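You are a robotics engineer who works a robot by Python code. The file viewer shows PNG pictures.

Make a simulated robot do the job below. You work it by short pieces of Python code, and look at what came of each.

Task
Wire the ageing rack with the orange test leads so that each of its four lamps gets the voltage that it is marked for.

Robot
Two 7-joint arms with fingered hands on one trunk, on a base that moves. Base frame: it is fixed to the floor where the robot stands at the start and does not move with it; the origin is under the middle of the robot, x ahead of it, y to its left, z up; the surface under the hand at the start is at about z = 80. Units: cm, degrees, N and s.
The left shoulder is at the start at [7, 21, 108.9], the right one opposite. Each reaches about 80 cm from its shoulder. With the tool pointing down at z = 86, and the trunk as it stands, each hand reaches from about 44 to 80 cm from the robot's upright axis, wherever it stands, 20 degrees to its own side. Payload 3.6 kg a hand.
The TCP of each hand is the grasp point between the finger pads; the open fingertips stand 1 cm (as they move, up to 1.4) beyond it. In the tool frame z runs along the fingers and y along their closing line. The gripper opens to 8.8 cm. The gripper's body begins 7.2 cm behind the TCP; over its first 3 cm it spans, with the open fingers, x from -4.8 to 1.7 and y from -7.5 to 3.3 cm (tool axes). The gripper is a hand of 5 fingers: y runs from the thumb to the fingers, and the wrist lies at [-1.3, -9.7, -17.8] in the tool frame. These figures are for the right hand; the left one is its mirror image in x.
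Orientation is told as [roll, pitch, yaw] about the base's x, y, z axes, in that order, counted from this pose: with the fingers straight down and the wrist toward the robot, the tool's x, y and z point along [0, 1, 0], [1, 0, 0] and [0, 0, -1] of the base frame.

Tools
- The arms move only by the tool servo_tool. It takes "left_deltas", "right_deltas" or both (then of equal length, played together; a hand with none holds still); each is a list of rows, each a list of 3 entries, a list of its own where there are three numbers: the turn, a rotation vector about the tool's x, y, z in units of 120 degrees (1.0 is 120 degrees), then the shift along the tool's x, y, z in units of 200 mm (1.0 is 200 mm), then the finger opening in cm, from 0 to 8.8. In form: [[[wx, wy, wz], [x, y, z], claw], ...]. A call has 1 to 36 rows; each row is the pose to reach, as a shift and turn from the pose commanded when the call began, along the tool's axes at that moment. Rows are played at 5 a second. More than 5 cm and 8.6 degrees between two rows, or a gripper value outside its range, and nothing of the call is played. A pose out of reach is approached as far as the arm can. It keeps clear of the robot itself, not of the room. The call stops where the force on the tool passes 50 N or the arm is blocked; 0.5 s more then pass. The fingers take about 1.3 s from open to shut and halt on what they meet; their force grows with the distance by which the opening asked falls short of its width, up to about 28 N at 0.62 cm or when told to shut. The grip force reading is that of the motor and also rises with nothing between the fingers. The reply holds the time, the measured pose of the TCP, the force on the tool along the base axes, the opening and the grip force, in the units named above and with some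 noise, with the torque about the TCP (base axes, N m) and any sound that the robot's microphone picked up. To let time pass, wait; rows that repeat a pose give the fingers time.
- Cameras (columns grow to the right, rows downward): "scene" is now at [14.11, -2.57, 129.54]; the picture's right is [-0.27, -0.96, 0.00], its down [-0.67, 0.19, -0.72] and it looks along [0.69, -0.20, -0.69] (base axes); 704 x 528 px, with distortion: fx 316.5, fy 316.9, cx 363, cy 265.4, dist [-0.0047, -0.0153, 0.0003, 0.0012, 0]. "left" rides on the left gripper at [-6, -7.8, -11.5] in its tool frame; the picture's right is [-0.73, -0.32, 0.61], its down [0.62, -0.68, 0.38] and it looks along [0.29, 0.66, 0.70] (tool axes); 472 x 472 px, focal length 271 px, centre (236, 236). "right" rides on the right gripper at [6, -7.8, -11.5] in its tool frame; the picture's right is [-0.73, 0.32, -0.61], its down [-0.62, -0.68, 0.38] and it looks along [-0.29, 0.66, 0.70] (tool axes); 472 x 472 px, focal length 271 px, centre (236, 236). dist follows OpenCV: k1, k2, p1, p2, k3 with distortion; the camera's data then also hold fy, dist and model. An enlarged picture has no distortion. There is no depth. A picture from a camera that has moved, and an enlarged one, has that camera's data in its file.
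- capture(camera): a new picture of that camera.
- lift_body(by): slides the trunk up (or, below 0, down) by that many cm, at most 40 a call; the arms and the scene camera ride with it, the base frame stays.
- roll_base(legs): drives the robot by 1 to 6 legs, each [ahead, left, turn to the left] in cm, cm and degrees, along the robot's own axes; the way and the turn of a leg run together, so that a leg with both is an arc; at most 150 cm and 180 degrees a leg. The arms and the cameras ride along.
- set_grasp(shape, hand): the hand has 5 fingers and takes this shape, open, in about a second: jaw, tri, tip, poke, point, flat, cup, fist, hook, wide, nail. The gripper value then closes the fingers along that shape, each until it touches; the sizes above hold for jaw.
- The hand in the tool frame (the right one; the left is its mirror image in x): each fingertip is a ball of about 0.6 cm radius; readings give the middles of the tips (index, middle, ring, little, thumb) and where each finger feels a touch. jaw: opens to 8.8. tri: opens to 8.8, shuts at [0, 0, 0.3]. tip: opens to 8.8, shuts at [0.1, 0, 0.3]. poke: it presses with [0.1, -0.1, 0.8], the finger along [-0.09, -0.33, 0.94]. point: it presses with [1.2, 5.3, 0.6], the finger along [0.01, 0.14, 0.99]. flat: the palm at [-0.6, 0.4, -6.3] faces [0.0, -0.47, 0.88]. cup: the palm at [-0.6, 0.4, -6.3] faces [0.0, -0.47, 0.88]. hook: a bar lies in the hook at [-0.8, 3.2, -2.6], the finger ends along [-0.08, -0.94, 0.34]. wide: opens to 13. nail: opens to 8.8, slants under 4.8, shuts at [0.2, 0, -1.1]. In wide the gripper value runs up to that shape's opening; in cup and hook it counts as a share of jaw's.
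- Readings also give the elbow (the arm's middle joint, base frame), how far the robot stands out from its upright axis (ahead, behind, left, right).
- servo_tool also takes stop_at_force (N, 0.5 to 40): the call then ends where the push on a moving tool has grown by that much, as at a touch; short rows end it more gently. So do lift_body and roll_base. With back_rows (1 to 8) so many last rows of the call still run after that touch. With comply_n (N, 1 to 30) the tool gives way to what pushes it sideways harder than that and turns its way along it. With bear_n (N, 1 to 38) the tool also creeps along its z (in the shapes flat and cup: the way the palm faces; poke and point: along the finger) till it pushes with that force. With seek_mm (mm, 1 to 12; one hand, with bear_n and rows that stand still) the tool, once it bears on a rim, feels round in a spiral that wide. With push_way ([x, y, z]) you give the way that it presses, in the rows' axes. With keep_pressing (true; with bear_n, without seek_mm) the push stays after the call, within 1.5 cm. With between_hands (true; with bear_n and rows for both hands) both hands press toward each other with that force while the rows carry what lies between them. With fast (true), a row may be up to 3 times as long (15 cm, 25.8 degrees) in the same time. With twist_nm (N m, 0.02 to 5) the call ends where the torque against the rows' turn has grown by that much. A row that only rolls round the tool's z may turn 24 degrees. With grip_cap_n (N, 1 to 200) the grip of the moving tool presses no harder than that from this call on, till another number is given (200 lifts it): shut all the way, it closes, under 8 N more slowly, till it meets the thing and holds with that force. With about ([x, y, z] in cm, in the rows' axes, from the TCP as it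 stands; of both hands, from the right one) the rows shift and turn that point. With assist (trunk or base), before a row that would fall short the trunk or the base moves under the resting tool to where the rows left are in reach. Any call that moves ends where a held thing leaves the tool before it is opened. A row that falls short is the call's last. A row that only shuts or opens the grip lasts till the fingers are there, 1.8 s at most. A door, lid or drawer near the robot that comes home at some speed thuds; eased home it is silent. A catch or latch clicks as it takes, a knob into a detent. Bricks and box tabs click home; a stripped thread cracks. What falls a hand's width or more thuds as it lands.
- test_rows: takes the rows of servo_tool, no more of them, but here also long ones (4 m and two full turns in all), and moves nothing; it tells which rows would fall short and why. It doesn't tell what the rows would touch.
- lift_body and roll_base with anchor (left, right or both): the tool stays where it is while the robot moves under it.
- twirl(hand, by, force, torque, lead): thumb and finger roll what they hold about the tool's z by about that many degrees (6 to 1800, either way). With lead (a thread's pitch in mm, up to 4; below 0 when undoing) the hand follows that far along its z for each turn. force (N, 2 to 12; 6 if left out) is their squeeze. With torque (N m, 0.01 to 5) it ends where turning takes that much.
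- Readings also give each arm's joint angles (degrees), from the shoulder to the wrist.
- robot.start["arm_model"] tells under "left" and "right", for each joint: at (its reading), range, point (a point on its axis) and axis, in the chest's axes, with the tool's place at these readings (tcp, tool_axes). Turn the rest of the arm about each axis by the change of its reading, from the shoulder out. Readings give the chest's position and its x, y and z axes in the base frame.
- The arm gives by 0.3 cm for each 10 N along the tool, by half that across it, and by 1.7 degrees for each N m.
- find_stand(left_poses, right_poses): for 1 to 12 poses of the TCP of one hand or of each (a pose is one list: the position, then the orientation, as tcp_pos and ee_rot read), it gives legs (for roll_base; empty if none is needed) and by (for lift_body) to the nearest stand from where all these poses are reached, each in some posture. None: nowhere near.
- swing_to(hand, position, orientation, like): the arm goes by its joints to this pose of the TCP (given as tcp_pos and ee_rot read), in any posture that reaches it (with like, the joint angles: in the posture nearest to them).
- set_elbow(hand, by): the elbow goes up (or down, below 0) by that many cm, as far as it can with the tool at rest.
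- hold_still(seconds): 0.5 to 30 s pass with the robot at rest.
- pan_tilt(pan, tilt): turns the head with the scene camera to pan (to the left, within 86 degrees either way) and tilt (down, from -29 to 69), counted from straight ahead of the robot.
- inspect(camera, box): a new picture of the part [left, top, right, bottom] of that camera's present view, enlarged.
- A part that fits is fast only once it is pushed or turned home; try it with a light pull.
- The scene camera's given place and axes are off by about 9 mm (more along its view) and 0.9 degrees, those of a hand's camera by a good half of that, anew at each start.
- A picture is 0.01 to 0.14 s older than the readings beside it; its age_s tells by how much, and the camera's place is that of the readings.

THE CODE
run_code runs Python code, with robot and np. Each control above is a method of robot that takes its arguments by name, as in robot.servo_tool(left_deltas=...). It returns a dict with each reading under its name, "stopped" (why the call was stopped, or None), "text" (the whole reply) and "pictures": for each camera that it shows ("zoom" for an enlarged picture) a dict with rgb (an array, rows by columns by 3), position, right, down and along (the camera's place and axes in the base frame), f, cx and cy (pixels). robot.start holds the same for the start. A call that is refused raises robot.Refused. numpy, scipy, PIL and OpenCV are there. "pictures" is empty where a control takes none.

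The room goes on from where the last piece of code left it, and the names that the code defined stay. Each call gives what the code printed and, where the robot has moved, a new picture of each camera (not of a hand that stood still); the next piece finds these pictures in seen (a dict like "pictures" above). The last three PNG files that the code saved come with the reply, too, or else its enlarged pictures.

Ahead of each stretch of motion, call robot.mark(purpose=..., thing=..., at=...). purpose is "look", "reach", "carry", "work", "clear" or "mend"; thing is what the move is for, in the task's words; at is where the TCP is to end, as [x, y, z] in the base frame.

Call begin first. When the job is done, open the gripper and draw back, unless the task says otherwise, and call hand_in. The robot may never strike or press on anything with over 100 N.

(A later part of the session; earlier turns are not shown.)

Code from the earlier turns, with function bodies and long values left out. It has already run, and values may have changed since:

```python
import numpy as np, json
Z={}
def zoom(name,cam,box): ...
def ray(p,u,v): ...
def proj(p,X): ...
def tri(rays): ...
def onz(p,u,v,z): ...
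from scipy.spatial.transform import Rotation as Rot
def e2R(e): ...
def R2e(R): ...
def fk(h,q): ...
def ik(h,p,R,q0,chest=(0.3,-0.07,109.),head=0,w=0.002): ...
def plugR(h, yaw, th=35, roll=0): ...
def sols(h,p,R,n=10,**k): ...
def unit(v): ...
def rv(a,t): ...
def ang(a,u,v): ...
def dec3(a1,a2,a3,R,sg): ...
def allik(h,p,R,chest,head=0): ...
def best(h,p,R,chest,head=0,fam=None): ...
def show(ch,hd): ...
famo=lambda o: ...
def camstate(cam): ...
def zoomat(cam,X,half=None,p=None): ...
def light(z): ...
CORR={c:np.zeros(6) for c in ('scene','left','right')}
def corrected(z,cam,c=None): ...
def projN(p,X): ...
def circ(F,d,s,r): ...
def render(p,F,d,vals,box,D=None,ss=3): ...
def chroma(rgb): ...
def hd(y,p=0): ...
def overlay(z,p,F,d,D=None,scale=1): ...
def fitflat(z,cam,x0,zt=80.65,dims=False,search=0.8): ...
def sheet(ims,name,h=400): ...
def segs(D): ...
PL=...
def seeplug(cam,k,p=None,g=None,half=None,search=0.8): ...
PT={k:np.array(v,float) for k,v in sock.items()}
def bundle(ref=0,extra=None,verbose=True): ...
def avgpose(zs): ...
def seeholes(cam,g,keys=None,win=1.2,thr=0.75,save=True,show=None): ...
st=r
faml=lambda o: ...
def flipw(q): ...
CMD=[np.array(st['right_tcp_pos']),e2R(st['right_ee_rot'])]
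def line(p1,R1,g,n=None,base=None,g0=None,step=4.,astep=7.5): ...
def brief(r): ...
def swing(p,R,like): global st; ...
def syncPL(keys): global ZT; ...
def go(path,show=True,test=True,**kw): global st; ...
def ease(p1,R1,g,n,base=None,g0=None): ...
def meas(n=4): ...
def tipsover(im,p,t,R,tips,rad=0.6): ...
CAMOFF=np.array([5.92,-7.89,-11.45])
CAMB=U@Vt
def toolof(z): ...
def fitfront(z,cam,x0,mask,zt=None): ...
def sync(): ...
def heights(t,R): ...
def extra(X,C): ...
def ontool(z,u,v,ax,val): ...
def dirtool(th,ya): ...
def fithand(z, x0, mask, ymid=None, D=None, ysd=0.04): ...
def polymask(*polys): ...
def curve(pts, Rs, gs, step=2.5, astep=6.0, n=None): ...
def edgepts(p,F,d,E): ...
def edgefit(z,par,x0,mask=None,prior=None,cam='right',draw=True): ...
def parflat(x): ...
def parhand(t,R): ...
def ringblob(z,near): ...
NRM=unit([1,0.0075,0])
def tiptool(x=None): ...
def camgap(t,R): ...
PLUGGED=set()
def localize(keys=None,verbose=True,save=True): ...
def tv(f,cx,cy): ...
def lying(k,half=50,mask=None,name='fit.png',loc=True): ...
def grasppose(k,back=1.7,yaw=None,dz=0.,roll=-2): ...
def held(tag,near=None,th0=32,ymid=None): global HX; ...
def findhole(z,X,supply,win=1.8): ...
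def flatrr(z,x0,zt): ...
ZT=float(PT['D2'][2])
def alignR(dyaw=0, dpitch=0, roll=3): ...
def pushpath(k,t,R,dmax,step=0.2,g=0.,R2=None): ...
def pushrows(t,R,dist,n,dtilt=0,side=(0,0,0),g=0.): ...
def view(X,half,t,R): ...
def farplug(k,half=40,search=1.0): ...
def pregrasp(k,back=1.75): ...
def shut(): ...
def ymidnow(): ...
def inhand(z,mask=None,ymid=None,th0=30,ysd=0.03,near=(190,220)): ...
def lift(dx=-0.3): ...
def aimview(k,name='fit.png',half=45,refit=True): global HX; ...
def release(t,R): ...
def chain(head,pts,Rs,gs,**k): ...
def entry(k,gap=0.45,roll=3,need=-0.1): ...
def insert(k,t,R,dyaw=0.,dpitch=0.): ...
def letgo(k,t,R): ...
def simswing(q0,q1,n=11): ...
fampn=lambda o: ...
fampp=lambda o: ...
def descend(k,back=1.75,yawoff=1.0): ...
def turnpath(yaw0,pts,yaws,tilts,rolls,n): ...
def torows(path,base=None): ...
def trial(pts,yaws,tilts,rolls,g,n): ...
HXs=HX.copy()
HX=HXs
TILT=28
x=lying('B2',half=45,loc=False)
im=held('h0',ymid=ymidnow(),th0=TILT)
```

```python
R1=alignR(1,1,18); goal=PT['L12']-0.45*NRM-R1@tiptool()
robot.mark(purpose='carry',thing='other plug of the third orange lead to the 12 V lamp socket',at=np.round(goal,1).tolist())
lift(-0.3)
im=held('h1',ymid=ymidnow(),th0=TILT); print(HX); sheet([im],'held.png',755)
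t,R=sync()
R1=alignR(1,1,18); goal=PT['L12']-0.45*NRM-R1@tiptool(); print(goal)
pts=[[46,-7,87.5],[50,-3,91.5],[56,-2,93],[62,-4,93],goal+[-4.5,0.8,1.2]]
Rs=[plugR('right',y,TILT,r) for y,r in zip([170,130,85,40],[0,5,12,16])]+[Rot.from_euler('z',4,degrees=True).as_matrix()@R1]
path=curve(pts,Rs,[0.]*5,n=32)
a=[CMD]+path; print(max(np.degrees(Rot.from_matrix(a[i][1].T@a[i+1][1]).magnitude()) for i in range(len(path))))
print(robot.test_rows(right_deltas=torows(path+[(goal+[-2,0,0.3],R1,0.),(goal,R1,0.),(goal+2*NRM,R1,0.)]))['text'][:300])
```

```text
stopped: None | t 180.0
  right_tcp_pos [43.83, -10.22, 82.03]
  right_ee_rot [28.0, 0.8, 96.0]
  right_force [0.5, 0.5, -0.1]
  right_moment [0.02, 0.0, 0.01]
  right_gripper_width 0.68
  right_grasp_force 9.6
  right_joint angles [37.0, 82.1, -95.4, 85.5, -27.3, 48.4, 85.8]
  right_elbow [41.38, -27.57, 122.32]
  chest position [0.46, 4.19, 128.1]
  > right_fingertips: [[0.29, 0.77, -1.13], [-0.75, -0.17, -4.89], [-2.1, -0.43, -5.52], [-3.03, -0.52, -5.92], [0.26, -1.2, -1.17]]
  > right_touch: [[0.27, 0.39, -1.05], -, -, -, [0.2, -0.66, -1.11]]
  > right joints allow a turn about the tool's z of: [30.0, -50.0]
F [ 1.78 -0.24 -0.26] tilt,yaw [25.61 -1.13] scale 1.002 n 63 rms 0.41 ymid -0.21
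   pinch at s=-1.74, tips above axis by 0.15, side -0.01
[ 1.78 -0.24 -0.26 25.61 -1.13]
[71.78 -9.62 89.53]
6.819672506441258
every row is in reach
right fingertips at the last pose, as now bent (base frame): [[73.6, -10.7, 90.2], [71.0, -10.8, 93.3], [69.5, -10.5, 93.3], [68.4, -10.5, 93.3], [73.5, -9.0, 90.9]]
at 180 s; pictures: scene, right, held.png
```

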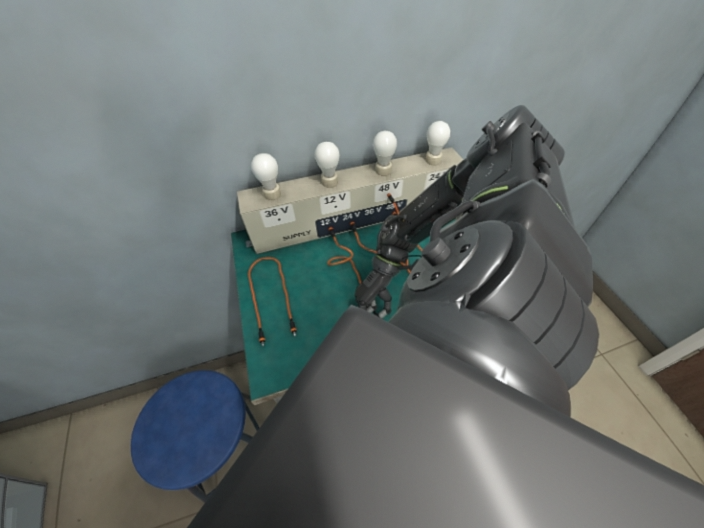

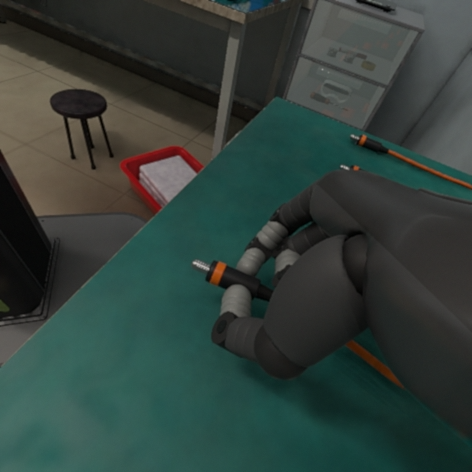

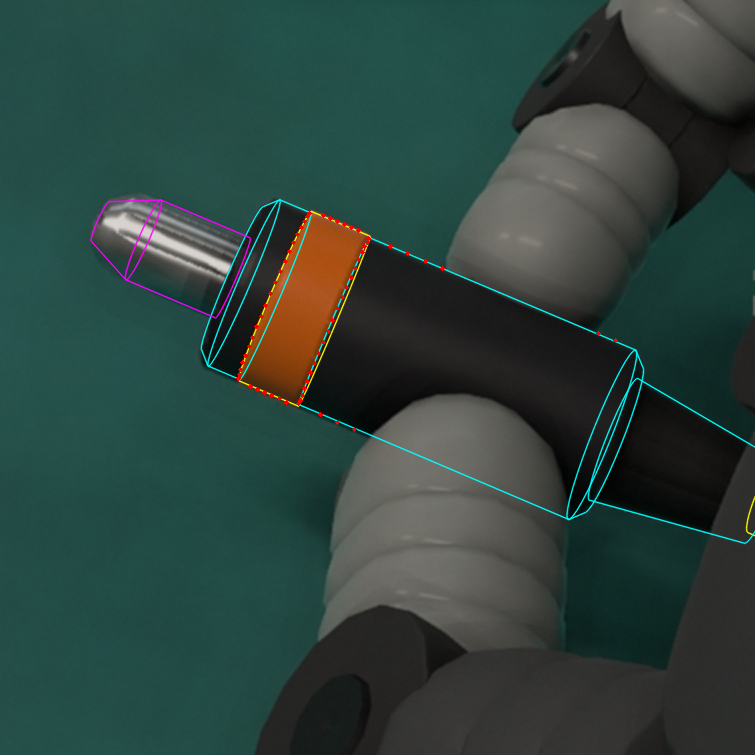

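```python
go(path)
t,R=localize()
im=held('c0',ymid=ymidnow(),th0=HX[3]); print(HX)
sheet([im],'held.png',755)
R1=alignR(1,1,18); goal=PT['L12']-0.45*NRM-R1@tiptool()
def campts(t,R):
    B=R@CAMB; c=t+R@(CAMOFF+CAMB@CORR['right'][:3]); return np.array([c+B@np.array([a,b,d]) for a in(-1.15,1.15) for b in(-1.15,1.15) for d in(-2.4,-0.1)])
cp=campts(goal+1.9*NRM,R1); print(goal,cp.min(0),cp.max(0))
```

```text
stopped: None | t 187.1
  right_tcp_pos [67.39, -8.91, 90.62]
  right_ee_rot [26.2, 17.9, -85.7]
  right_force [-0.1, 0.7, -0.4]
  right_moment [0.01, 0.0, -0.01]
  right_gripper_width 0.47
  right_grasp_force 9.1
  right_joint angles [3.8, 69.8, -22.4, 98.0, 36.6, -80.8, 160.2]
  right_elbow [40.12, -26.71, 116.41]
  chest position [0.35, 4.19, 127.98]
  > right_fingertips: [[0.37, 0.67, -1.0], [-0.75, -0.17, -4.89], [-2.08, -0.41, -5.46], [-3.03, -0.52, -5.92], [0.36, -1.12, -1.25]]
  > right_touch: [[0.45, 0.41, -0.79], -, -, -, [0.52, -0.71, -0.98]]
  > right joints allow a turn about the tool's z of: [20.0, -120.0]
localize ['S36', 'L12'] [-0.06  0.05 -0.03 -0.04  0.    0.03] res 0.6
F [ 1.98 -0.34 -0.33] tilt,yaw [18.49 -3.48] scale 1.002 n 64 rms 0.29 ymid -0.22
   pinch at s=-1.78, tips above axis by 0.24, side 0.01
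[ 1.98 -0.34 -0.33 18.49 -3.48]
[71.49 -9.67 89.58] [ 73.85  -7.67 103.36] [ 77.09  -3.96 106.74]
at 187 s; pictures: scene, right, held.png
```

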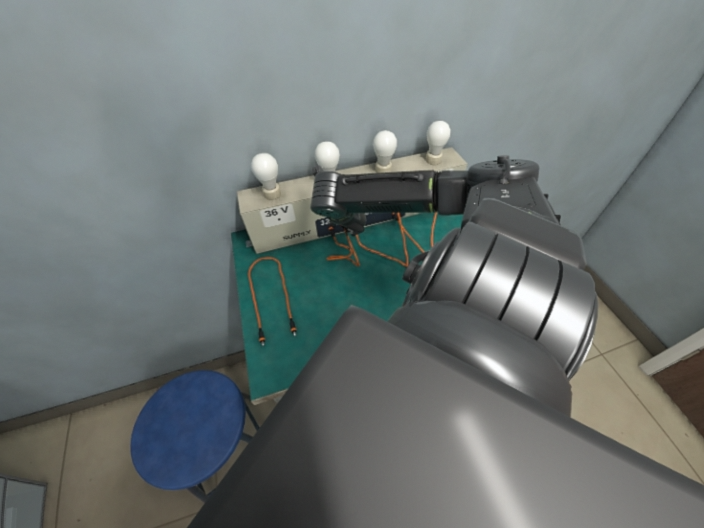

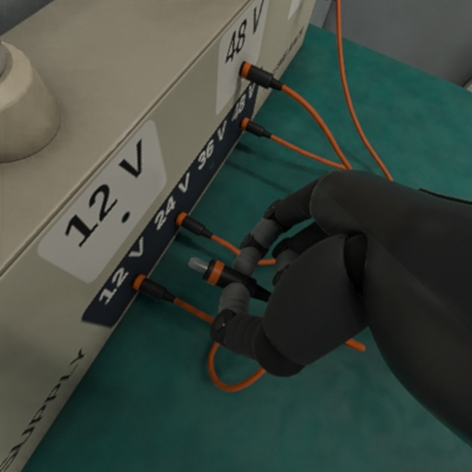

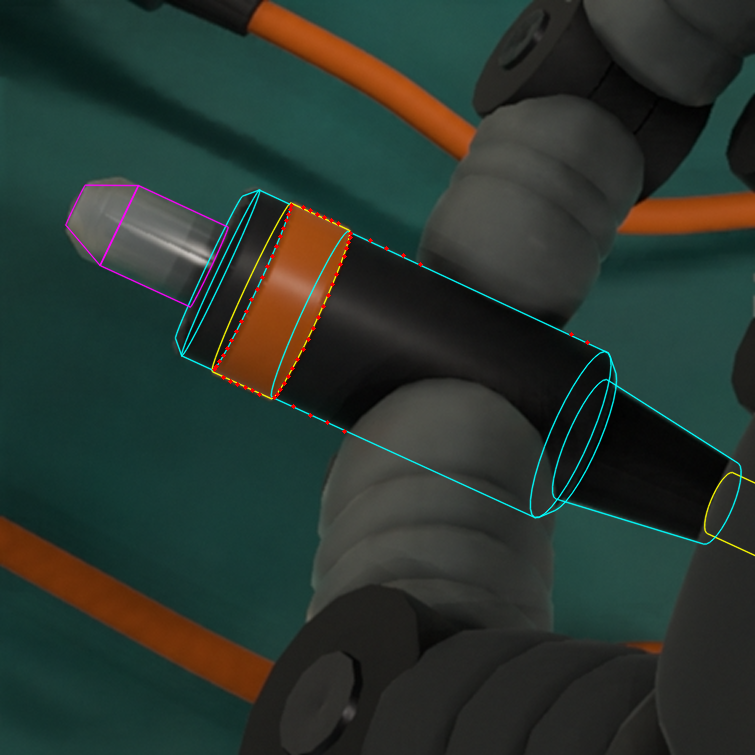

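```python
z=zoom('bulbs','scene',[240,110,420,245]); zc=corrected(Z['bulbs'],'scene')
print(zc['position'])
```

```text
bulbs (525, 704, 3) 1223.7 481.1 603.7
[ 12.12   4.48 146.65]
at 187 s; pictures: bulbs.png
```

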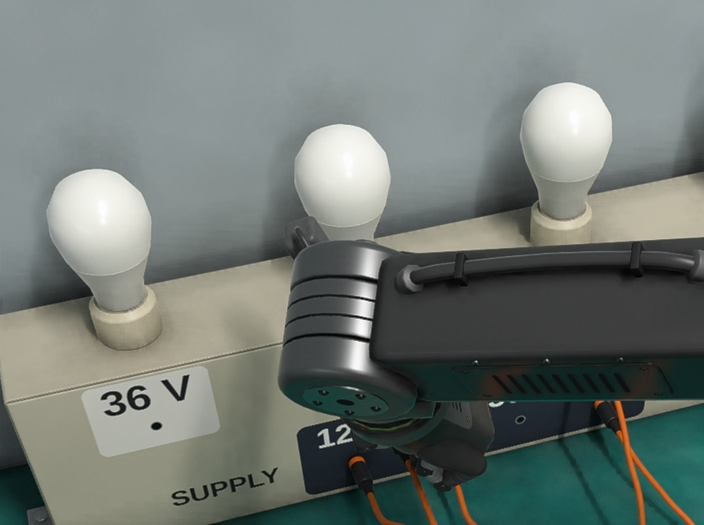

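```python
b0=onz(zc,129,325,95.45); print('holder base 36',b0)
def ray(zc,u,v):
    d=np.array(zc['along'])+np.array(zc['right'])*(u-zc['cx'])/zc['f']+np.array(zc['down'])*(v-zc['cy'])/zc['f']; return d/np.linalg.norm(d)
BULB=[]
for (u,v,r) in [(99,218,52),(342,171,48),(566,128,46)]:
    d=ray(zc,u,v); s=(b0[0]-zc['position'][0])/d[0]; c=zc['position']+s*d; rad=r/zc['f']*((c-zc['position'])@zc['along'])*(d@zc['along']); BULB.append(c); print(c,rad)
def bulbgap(t,R):
    B=R@CAMB; c=t+R@(CAMOFF+CAMB@CORR['right'][:3]); pts=np.array([c+B@np.array([a,b,d]) for a in(-1.15,0,1.15) for b in(-1.15,0,1.15) for d in(-2.4,-1.2,-0.1)])
    return min(np.linalg.norm(pts-(b+[0,0,dz]),axis=1).min()-r for b in BULB for dz,r in((0,3.0),(-2,2.6),(-4,2.0)))
for ro in (0,4,8,12,18):
  for m in (1,3):
    R1=alignR(m,m,ro); g=PT['L12']-0.45*NRM-R1@tiptool()
    print(ro,m,'bulb gap %.2f'%bulbgap(g+1.9*NRM,R1),np.round(R2e(R1),1),robot.test_rows(right_deltas=torows(ease(g,R1,0,6)+[(g+2*NRM,R1,0.)]))['text'].split('\n')[0][:150])
```

```text
holder base 36 [79.    5.29 95.45]
[ 79.     5.3  103.44] 2.8272764344326995
[ 79.    -9.63 103.56] 2.785387069495298
[ 79.   -24.51 103.64] 2.7523519110849852
0 1 bulb gap 2.80 [ 19.5   0.1 -92. ] every row is in reach
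0 3 bulb gap 3.27 [ 21.5   0.2 -90. ] every row is in reach
4 1 bulb gap 3.41 [ 19.2   4.1 -92. ] every row is in reach
4 3 bulb gap 3.65 [ 21.2   4.2 -89.8] every row is in reach
8 1 bulb gap 2.56 [ 19.    8.1 -91.9] every row is in reach
8 3 bulb gap 2.83 [ 21.    8.1 -89.7] every row is in reach
12 1 bulb gap 1.73 [ 18.8  12.  -91.9] every row is in reach
12 3 bulb gap 2.03 [ 20.8  12.1 -89.5] every row is in reach
18 1 bulb gap 0.56 [ 18.4  18.  -91.9] every row is in reach
18 3 bulb gap 0.93 [ 20.5  18.1 -89.3] every row is in reach
at 187 s; pictures: scene
```

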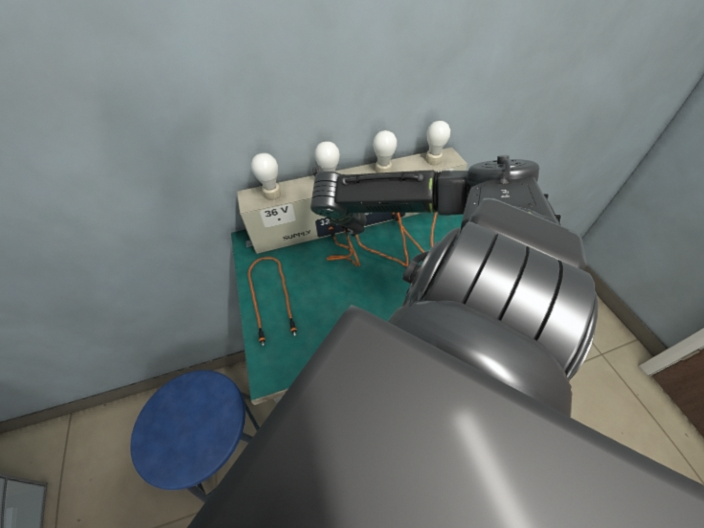

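```python
R1=alignR(1,1.5,8); goal=PT['L12']-0.5*NRM-R1@tiptool()
go(ease(goal,R1,0,7))
t,R=aimview('L12'); print('bulb gap at end',bulbgap(t+1.9*NRM,R))
```

```text
stopped: None | t 189.6
  right_tcp_pos [71.34, -9.75, 89.57]
  right_ee_rot [19.3, 8.3, -91.5]
  right_force [0.2, -0.1, -0.4]
  right_moment [0.01, 0.0, 0.0]
  right_gripper_width 0.47
  right_grasp_force 9.0
  right_joint angles [54.5, 68.4, -80.6, 78.3, 50.9, -80.8, 160.0]
  right_elbow [45.72, -21.23, 120.27]
  chest position [0.43, 4.17, 128.12]
  > right_fingertips: [[0.37, 0.67, -1.0], [-0.75, -0.17, -4.89], [-2.08, -0.41, -5.46], [-3.03, -0.52, -5.92], [0.32, -1.01, -1.1]]
  > right_touch: [[0.45, 0.37, -0.79], -, -, -, [0.41, -0.77, -0.86]]
  > right joints allow a turn about the tool's z of: [30.0, -120.0]
localize ['S36', 'L12'] [-0.04 -0.01 -0.    0.01  0.   -0.  ] res 0.2
Traceback (most recent call last):
  File "code107", line 4, in <module>
    t,R=aimview('L12'); print('bulb gap at end',bulbgap(t+1.9*NRM,R))
        ~~~~~~~^^^^^^^
  File "code69", line 6, in aimview
    x,im=inhand(z,None,ymidnow(),th0=HX[3],near=proj(zc,t+R@(HX[:3]-0.5*dirtool(*HX[3:])))); HX=x
         ~~~~~~^^^^^^^^^^^^^^^^^^^^^^^^^^^^^^^^^^^^^^^^^^^^^^^^^^^^^^^^^^^^^^^^^^^^^^^^^^^^
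  File "code68", line 7, in inhand
    t,R=toolof(z); c=ringblob(z,near); X=ontool(z,c[0],c[1],1,-0.25 if ymid is None else ymid); F=X+0.5*dirtool(th0,0)
                                         ~~~~~~^^^^^^^^^^^^^^^^^^^^^^^^^^^^^^^^^^^^^^^^^^^^^^^
  File "code39", line 7, in ontool
    p=corrected(z,'right');t,R=toolof(z);o,d=ray(p,u,v);o=R.T@(o-t);d=R.T@d; return o+d*(val-o[ax])/d[ax]
                                         ^^^
ValueError: too many values to unpack (expected 2)
at 190 s; pictures: scene, right, 683_zoom.png, 684_zoom.png, 686_zoom.png
```

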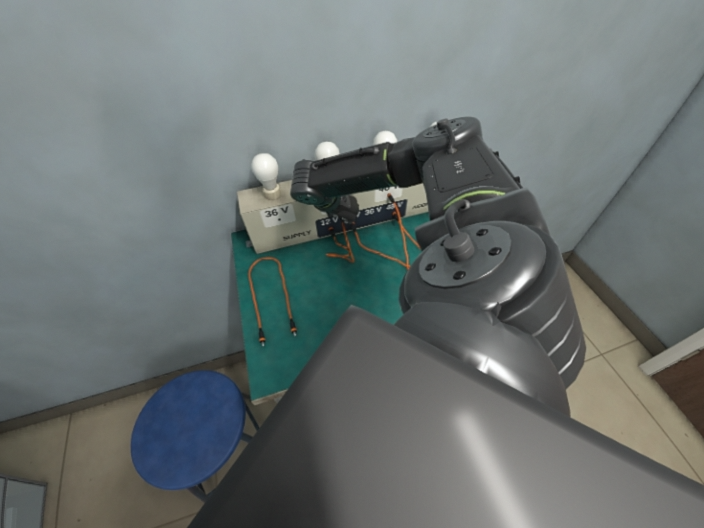

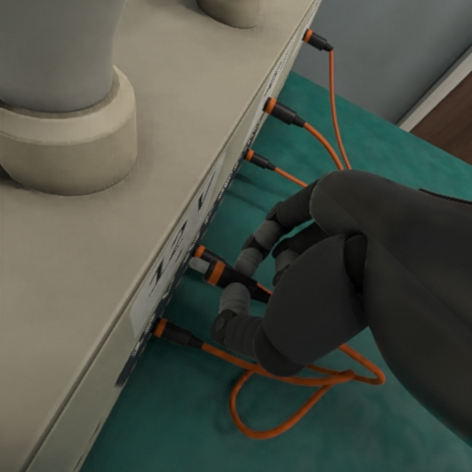

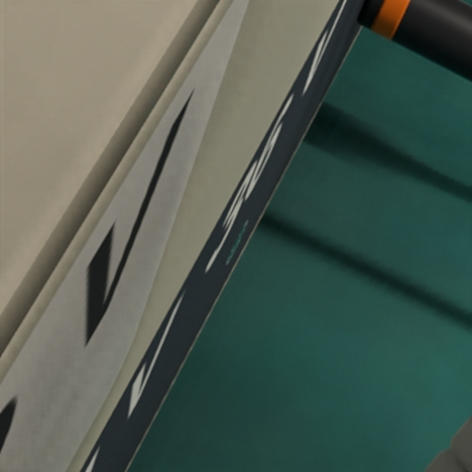

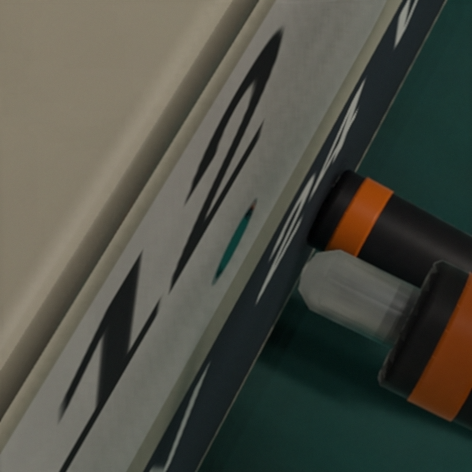

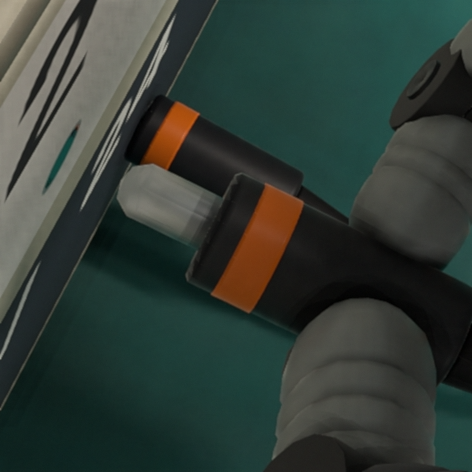

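```python
import linecache,re
found=[]
for fn,v in list(linecache.cache.items()):
    if fn.startswith('code') and len(v)>2:
        src=''.join(v[2])
        for m in re.finditer(r'^def ray\(.*?(?=^\S)',src+'\nX',flags=re.S|re.M): found.append((fn,m.group(0)))
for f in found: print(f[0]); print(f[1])
```

```text
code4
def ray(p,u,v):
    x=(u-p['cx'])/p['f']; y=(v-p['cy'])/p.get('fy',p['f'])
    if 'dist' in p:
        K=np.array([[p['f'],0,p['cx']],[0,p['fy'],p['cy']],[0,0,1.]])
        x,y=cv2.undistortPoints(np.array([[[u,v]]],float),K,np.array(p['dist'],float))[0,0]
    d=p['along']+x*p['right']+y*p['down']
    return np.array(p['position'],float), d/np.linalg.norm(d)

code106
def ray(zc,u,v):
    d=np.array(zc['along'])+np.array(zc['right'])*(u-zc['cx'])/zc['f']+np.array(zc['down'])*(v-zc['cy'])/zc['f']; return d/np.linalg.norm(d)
at 190 s; pictures: none, as the robot has not moved
```

```python
exec(found[0][1],globals())
t,R=aimview('L12'); print('bulb gap at end',bulbgap(t+1.9*NRM,R))
```

```text
localize ['S36', 'L12'] [-0.04 -0.01 -0.    0.01 -0.   -0.  ] res 0.2
F [ 1.93 -0.31 -0.31] tilt,yaw [18.49 -1.92] scale 1.005 n 60 rms 0.38 ymid -0.23
tip-hole [-0.61 -0.08 -0.06] F-hole [-1.53 -0.08 -0.08] plug yaw,pitch [0.17 1.16] camgap -0.31
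bulb gap at end 2.596577127192309
at 190 s; pictures: fit.png
```

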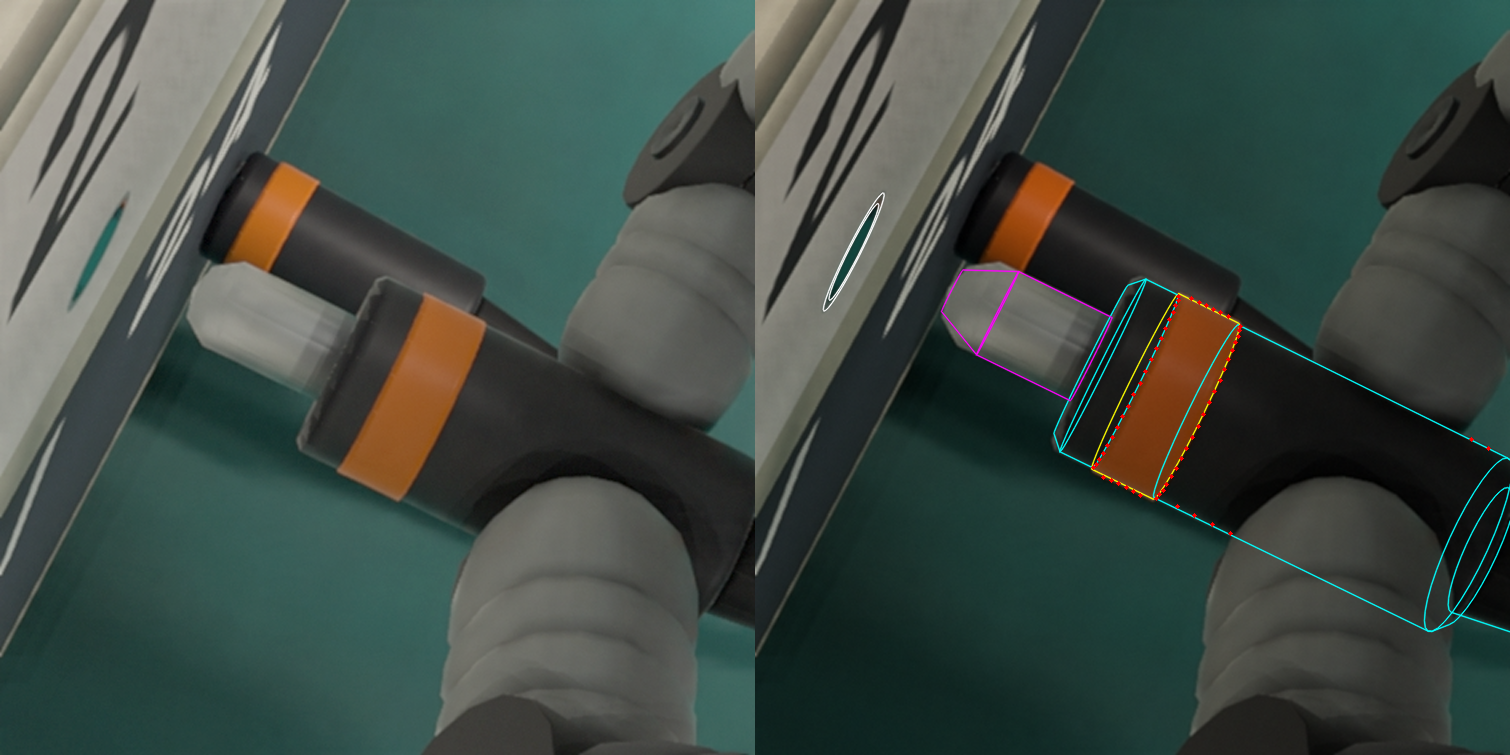

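```python
t,R=insert('L12',t,R,dyaw=0.3,dpitch=0.)
```

```text
mouth: None [-2.5, 0.3, -0.2] 13.7
localize [] [0. 0. 0. 0. 0. 0.] res None
F [ 1.86 -0.28 -0.26] tilt,yaw [19.01 -2.27] scale 1.008 n 60 rms 0.45 ymid -0.19
tip-hole [ 0.27 -0.14 -0.03] F-hole [-0.65 -0.15 -0.05] plug yaw,pitch [0.56 0.66] camgap -1.26
push: rest 0.65, extra tilt 0.0 [-0.    0.    0.02]
stopped: None | t 193.1
  right_tcp_pos [73.17, -9.66, 89.66]
  right_ee_rot [19.5, 8.3, -91.6]
  right_force [-8.0, -1.4, 0.5]
  right_moment [0.01, -0.1, -0.01]
  right_gripper_width 0.47
  right_grasp_force 19.9
  right_joint angles [55.4, 65.4, -79.8, 71.8, 51.0, -79.8, 156.1]
  right_elbow [46.03, -19.45, 119.85]
  chest position [0.05, 4.13, 128.22]
  > right_fingertips: [[0.25, 0.72, -1.09], [-0.75, -0.17, -4.89], [-2.08, -0.41, -5.46], [-3.03, -0.52, -5.92], [0.22, -1.0, -1.17]]
  > right_touch: [[0.18, 0.49, -0.82], -, -, -, [0.04, -0.72, -0.77]]
  > right joints allow a turn about the tool's z of: [70.0, -120.0]
  > heard: snap
localize [] [0. 0. 0. 0. 0. 0.] res None
F [ 1.62 -0.18 -0.28] tilt,yaw [19.17  0.45] scale 1.018 n 57 rms 0.36 ymid -0.17
tip-hole [ 0.98 -0.07  0.06] F-hole [ 0.06 -0.04  0.06] plug yaw,pitch [-2.12  0.13] camgap -2.20
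at 193 s; pictures: scene, right, mouth.png, fit.png
```

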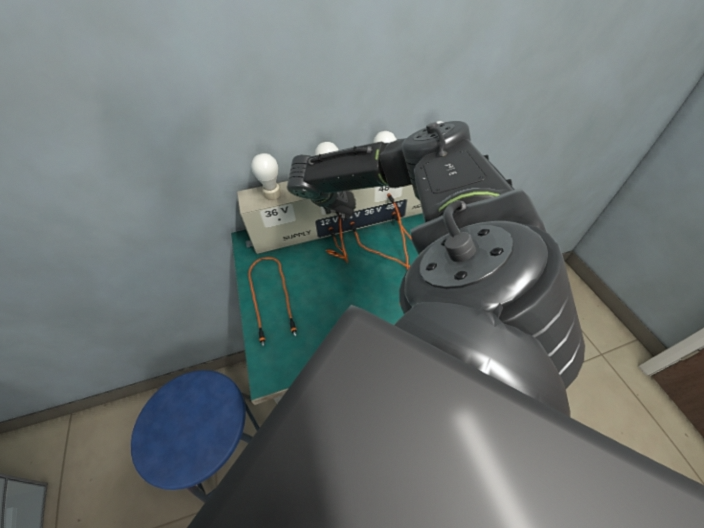

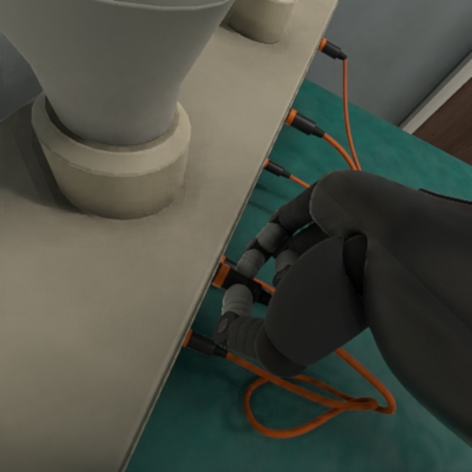

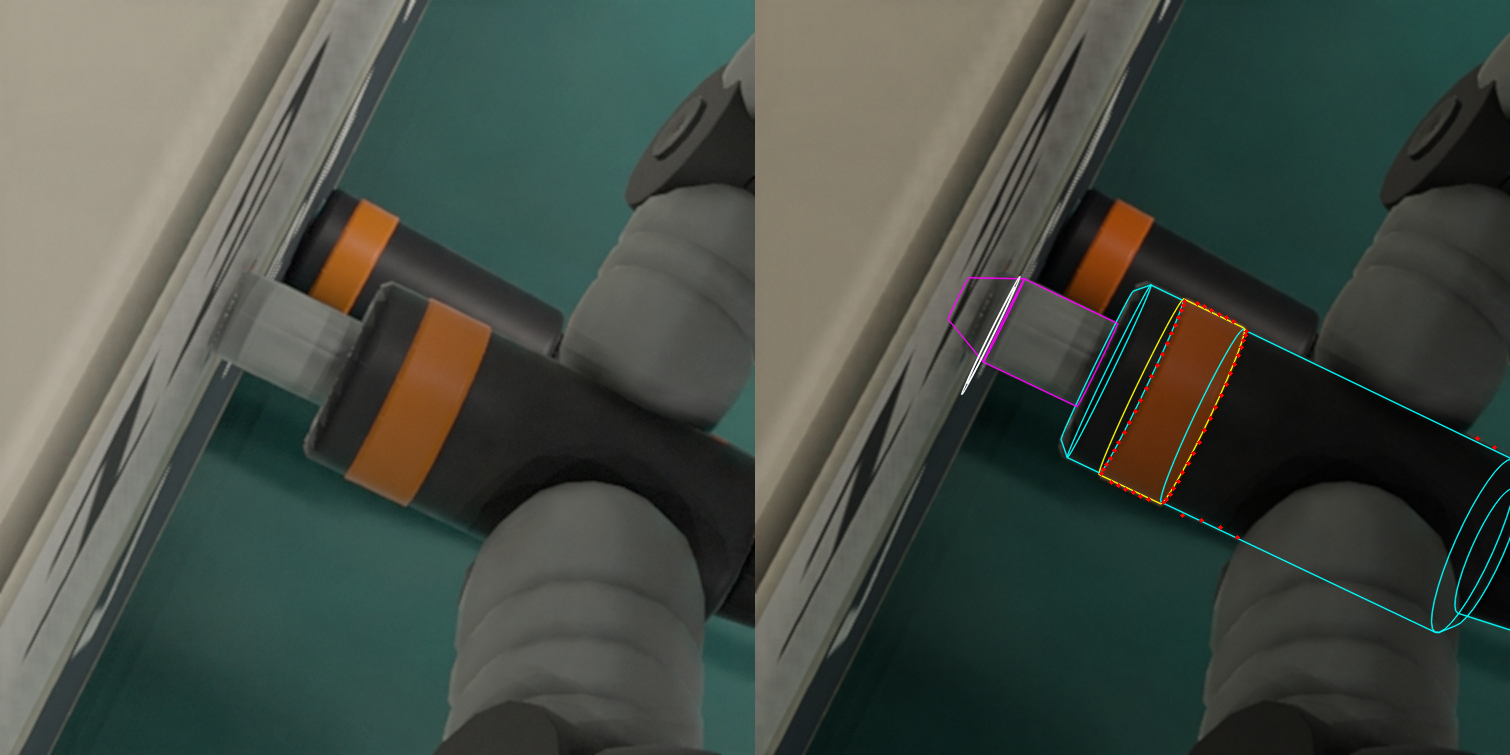

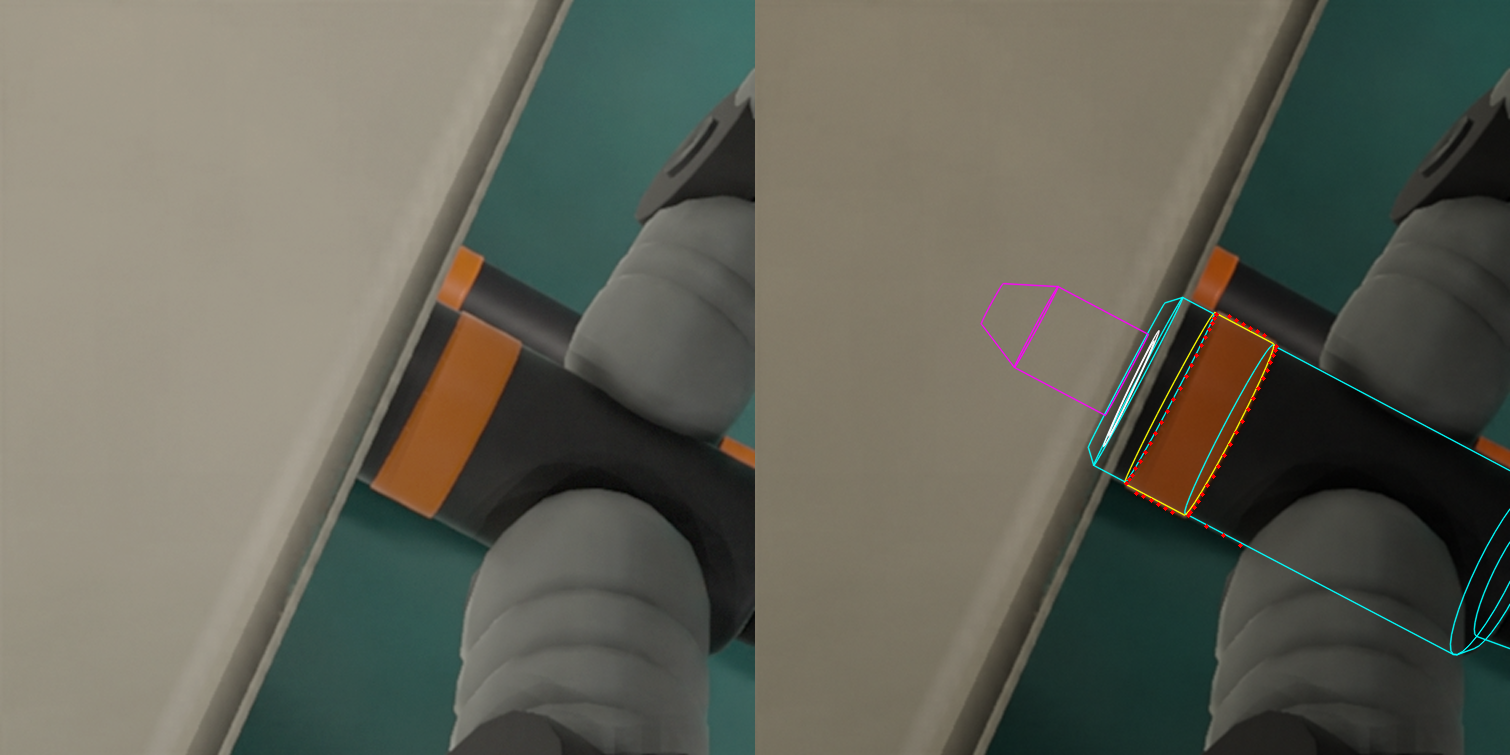

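```python
PLUGGED.add('L12')
t,R=letgo('L12',t,R)
print(t,R2e(R),st['right_joint angles'])
z=zoom('sA','scene',[225,245,345,365])
zc=corrected(Z['sA'],'scene')
for k in('A1','A2'): print(k,PL[k],proj(zc,np.r_[PL[k][:2],ZT]))
p=robot.capture(camera='right')['pictures']['right']
for nm,uv in dict(dip=(262,222),pip=(277,200),mcp=(322,176),mcp2=(350,170),back=(400,180)).items():
    print(nm,[np.round(ontool(p,uv[0],uv[1],0,xx),1) for xx in (0.0,0.6,1.2)])
```

```text
let go: None [-0.2, 0.4, 1.1]
[71.91 -9.52 91.61] [ 19.49   8.28 -91.68] [64.2, 69.4, -90.1, 79.3, 54.4, -81.1, 160.1]
sA (525, 704, 3) 1381.8 693.8 89.0
A1 [np.float64(47.713484194498925), np.float64(15.647559790354743), 180] [252.91 422.66]
A2 [np.float64(47.811778764718255), np.float64(8.45160278944723), 180.3] [392.62 379.17]
dip [array([ 0. ,  5.3, -0.2]), array([ 0.6,  4. , -1.4]), array([ 1.2,  2.6, -2.5])]
pip [array([ 0. ,  7.1, -1. ]), array([ 0.6,  5.6, -2.1]), array([ 1.2,  4. , -3.2])]
mcp [array([ 0. ,  6.3, -4.9]), array([ 0.6,  4.9, -5.5]), array([ 1.2,  3.4, -6.2])]
mcp2 [array([ 0. ,  5. , -6.7]), array([ 0.6,  3.7, -7.2]), array([ 1.2,  2.4, -7.7])]
back [array([ 0. ,  2. , -8.9]), array([ 0.6,  1. , -9.1]), array([ 1.2, -0. , -9.4])]
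at 195 s; pictures: scene, right, sA.png
```

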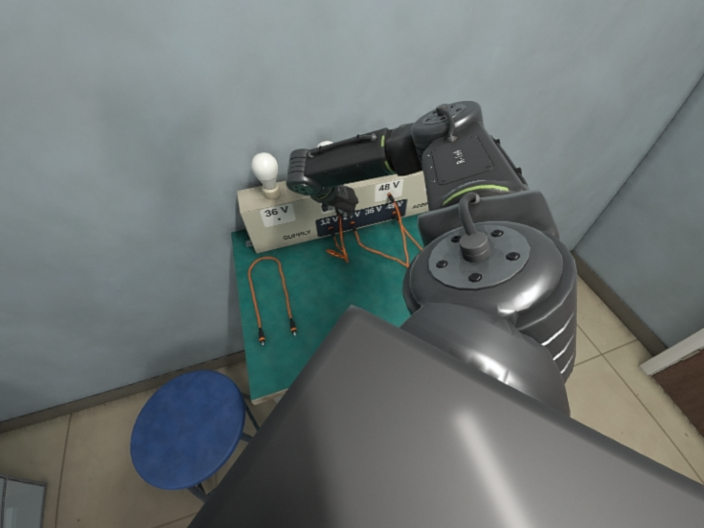

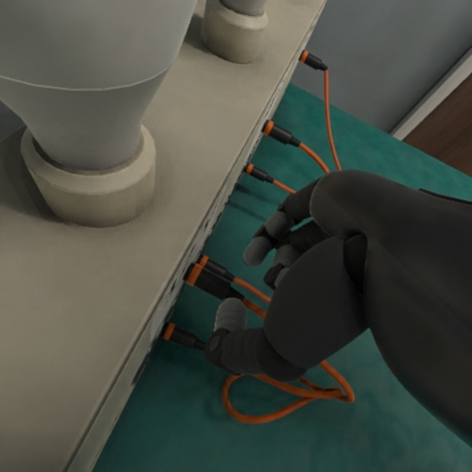

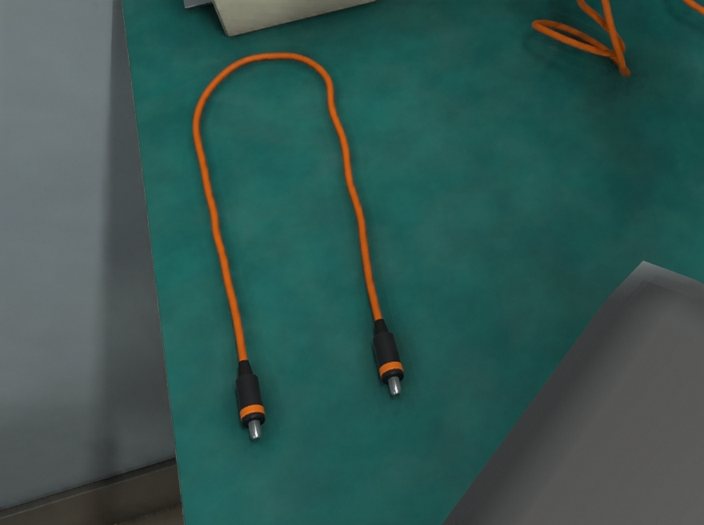

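```python
TILT=32
pp,Rg,pg=pregrasp('A2'); print(pp,pg,R2e(Rg))
hi=pp+[0.5,0,2.5]
path=trial([[67,-8,94],[62,-4,94.5],[57,0,93.5],[53,4,91],[51,7,87.5],hi],[6,40,85,130,165,180.3],[22,26,30,32,32,32],[12,16,12,5,1,0.5],2.3,32)
print(robot.test_rows(right_deltas=torows(path+[(pg,Rg,2.3)]))['text'][:200])
```

```text
[50.37  8.58 81.5 ] [49.17  8.57 79.6 ] [32.   0.5 90.3]
max step 2.1 cm 7.0 deg every row is in reach
right fingertips at the last pose, as now bent (base frame): [[51.2, 10.2, 84.9], [53.6, 8.2, 86.9], [55.2, 7.9, 86.8], [56.2, 7.8, 86.7], [51.3, 6.5, 85.0]]
every row is in reach
right fingertips at the last pose, as now bent (base frame): [[49.5, 10.2, 80.5], [51.9, 8.2, 82.5], [53.5, 7.9, 82.4], [54.5, 7.8, 82.3], [49.6, 6.5, 80.6]]
at 195 s; pictures: scene
```

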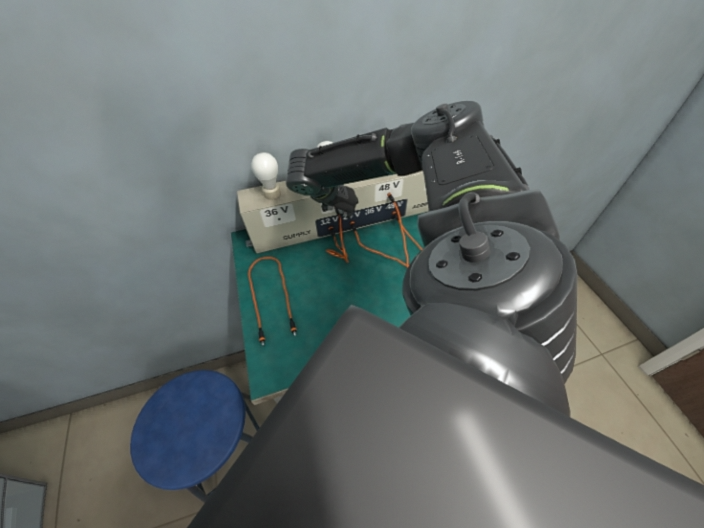

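```python
robot.mark(purpose='reach',thing='first plug of the last orange lead',at=np.round(pg,1).tolist())
go(path)
x=lying('A2',half=42,loc=False)
zoom('sc','scene',[290,165,460,292])
```

```text
stopped: None | t 202.0
  right_tcp_pos [50.76, 8.67, 84.0]
  right_ee_rot [32.4, 0.7, 90.7]
  right_force [0.0, -0.3, 0.7]
  right_moment [0.01, 0.0, -0.01]
  right_gripper_width 2.34
  right_grasp_force 0.1
  right_joint angles [49.4, 60.2, -87.3, 71.3, 139.9, -54.0, -63.2]
  right_elbow [45.48, -17.94, 116.2]
  chest position [0.53, 4.27, 127.95]
  > right_fingertips: [[0.23, 1.8, -1.0], [-0.72, -0.26, -4.03], [-2.11, -0.69, -4.72], [-3.06, -0.7, -5.22], [0.28, -1.82, -1.03]]
  > right joints allow a turn about the tool's z of: [30.0, -30.0]
A2 [ 47.67   8.35 181.18] was [ 47.81   8.45 180.3 ] sd [0.   0.   0.17] n 81 rms 0.69
sc (525, 704, 3) 1307.7 302.8 415.0
at 202 s; pictures: scene, right, fit.png, sc.png
```

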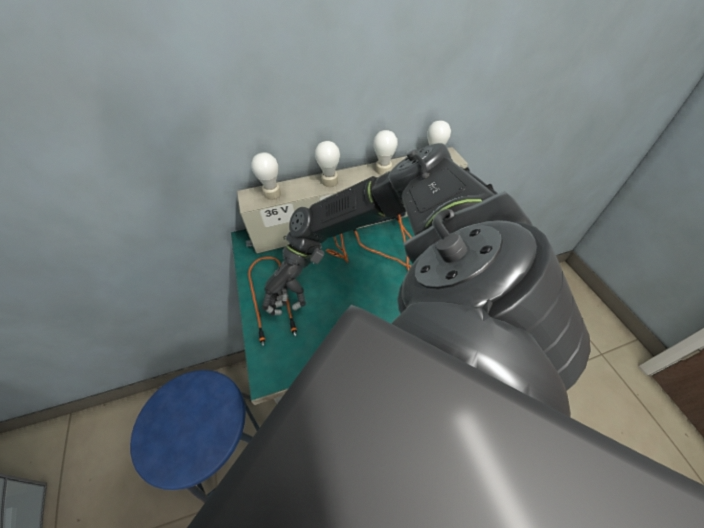

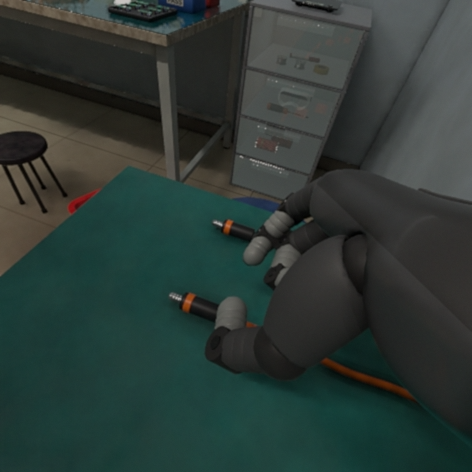

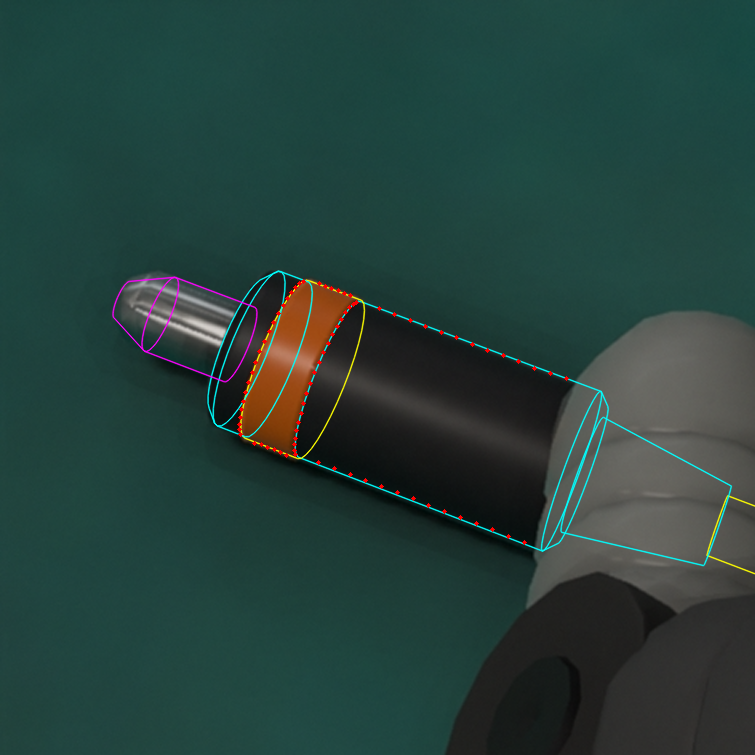

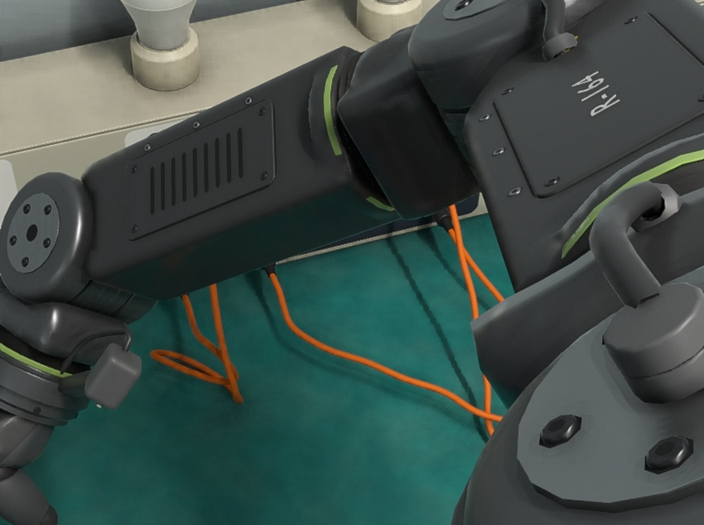

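```python
PL['A2']=list(x)
HXs=HX.copy()
for ro in (0,4,8,12):
    HX=np.array([1.77,-0.28,-0.25,29,-2.5]); R1=alignR(2,2,ro); g=PT['S36']+0.9*NRM-R1@tiptool()
    P=curve([[50,5,86.5],[52,0,88],[54,-7,89],[57,-15,89],[64,-18.5,86.5],g+[-3,0.8,0.8],g],[plugR('right',y,31,r) for y,r in zip([168,130,85,40,8],[0,5,12,14,ro+2])]+[R1,R1],[2.3]*7,n=36)
    print(ro,robot.test_rows(right_deltas=torows(P))['text'].split('\n')[0][:260])
HX=HXs
```

```text
0 every row is in reach
4 every row is in reach
8 every row is in reach
12 every row is in reach
at 202 s; pictures: scene
```

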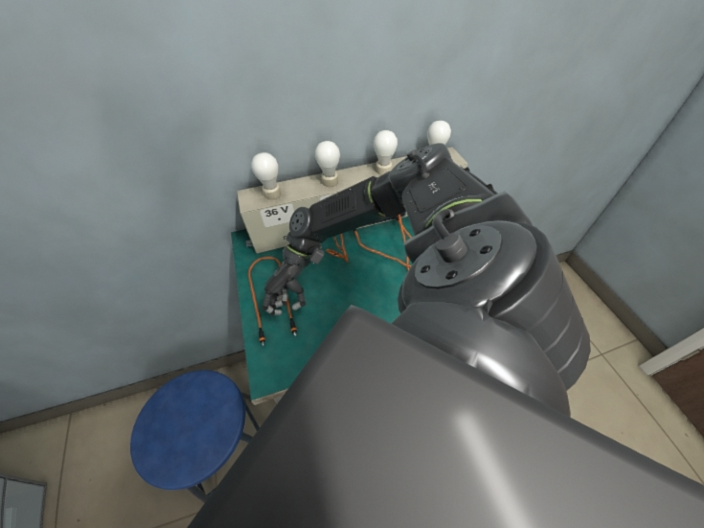

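```python
t,R=descend('A2',back=1.75)
x=lying('A2',half=45,loc=False)
print(st['right_fingertips'], R.T@(np.r_[x[:2],ZT]-t))
```

```text
down: touch [-0.05 -0.26 -0.02] [0.1, 0.5, 1.4] [None, [-1.14, 0.19, -1.95], None, None, None]
A2 [ 47.84   8.5  178.15] was [ 47.67   8.35 181.18] sd [0.   0.01 0.23] n 65 rms 1.81
[[0.18, 1.74, -0.99], [-0.72, -0.26, -4.03], [-2.11, -0.69, -4.72], [-3.06, -0.7, -5.22], [0.28, -1.82, -1.03]] [ 1.47  0.3  -0.24]
at 205 s; pictures: scene, right, fit.png
```

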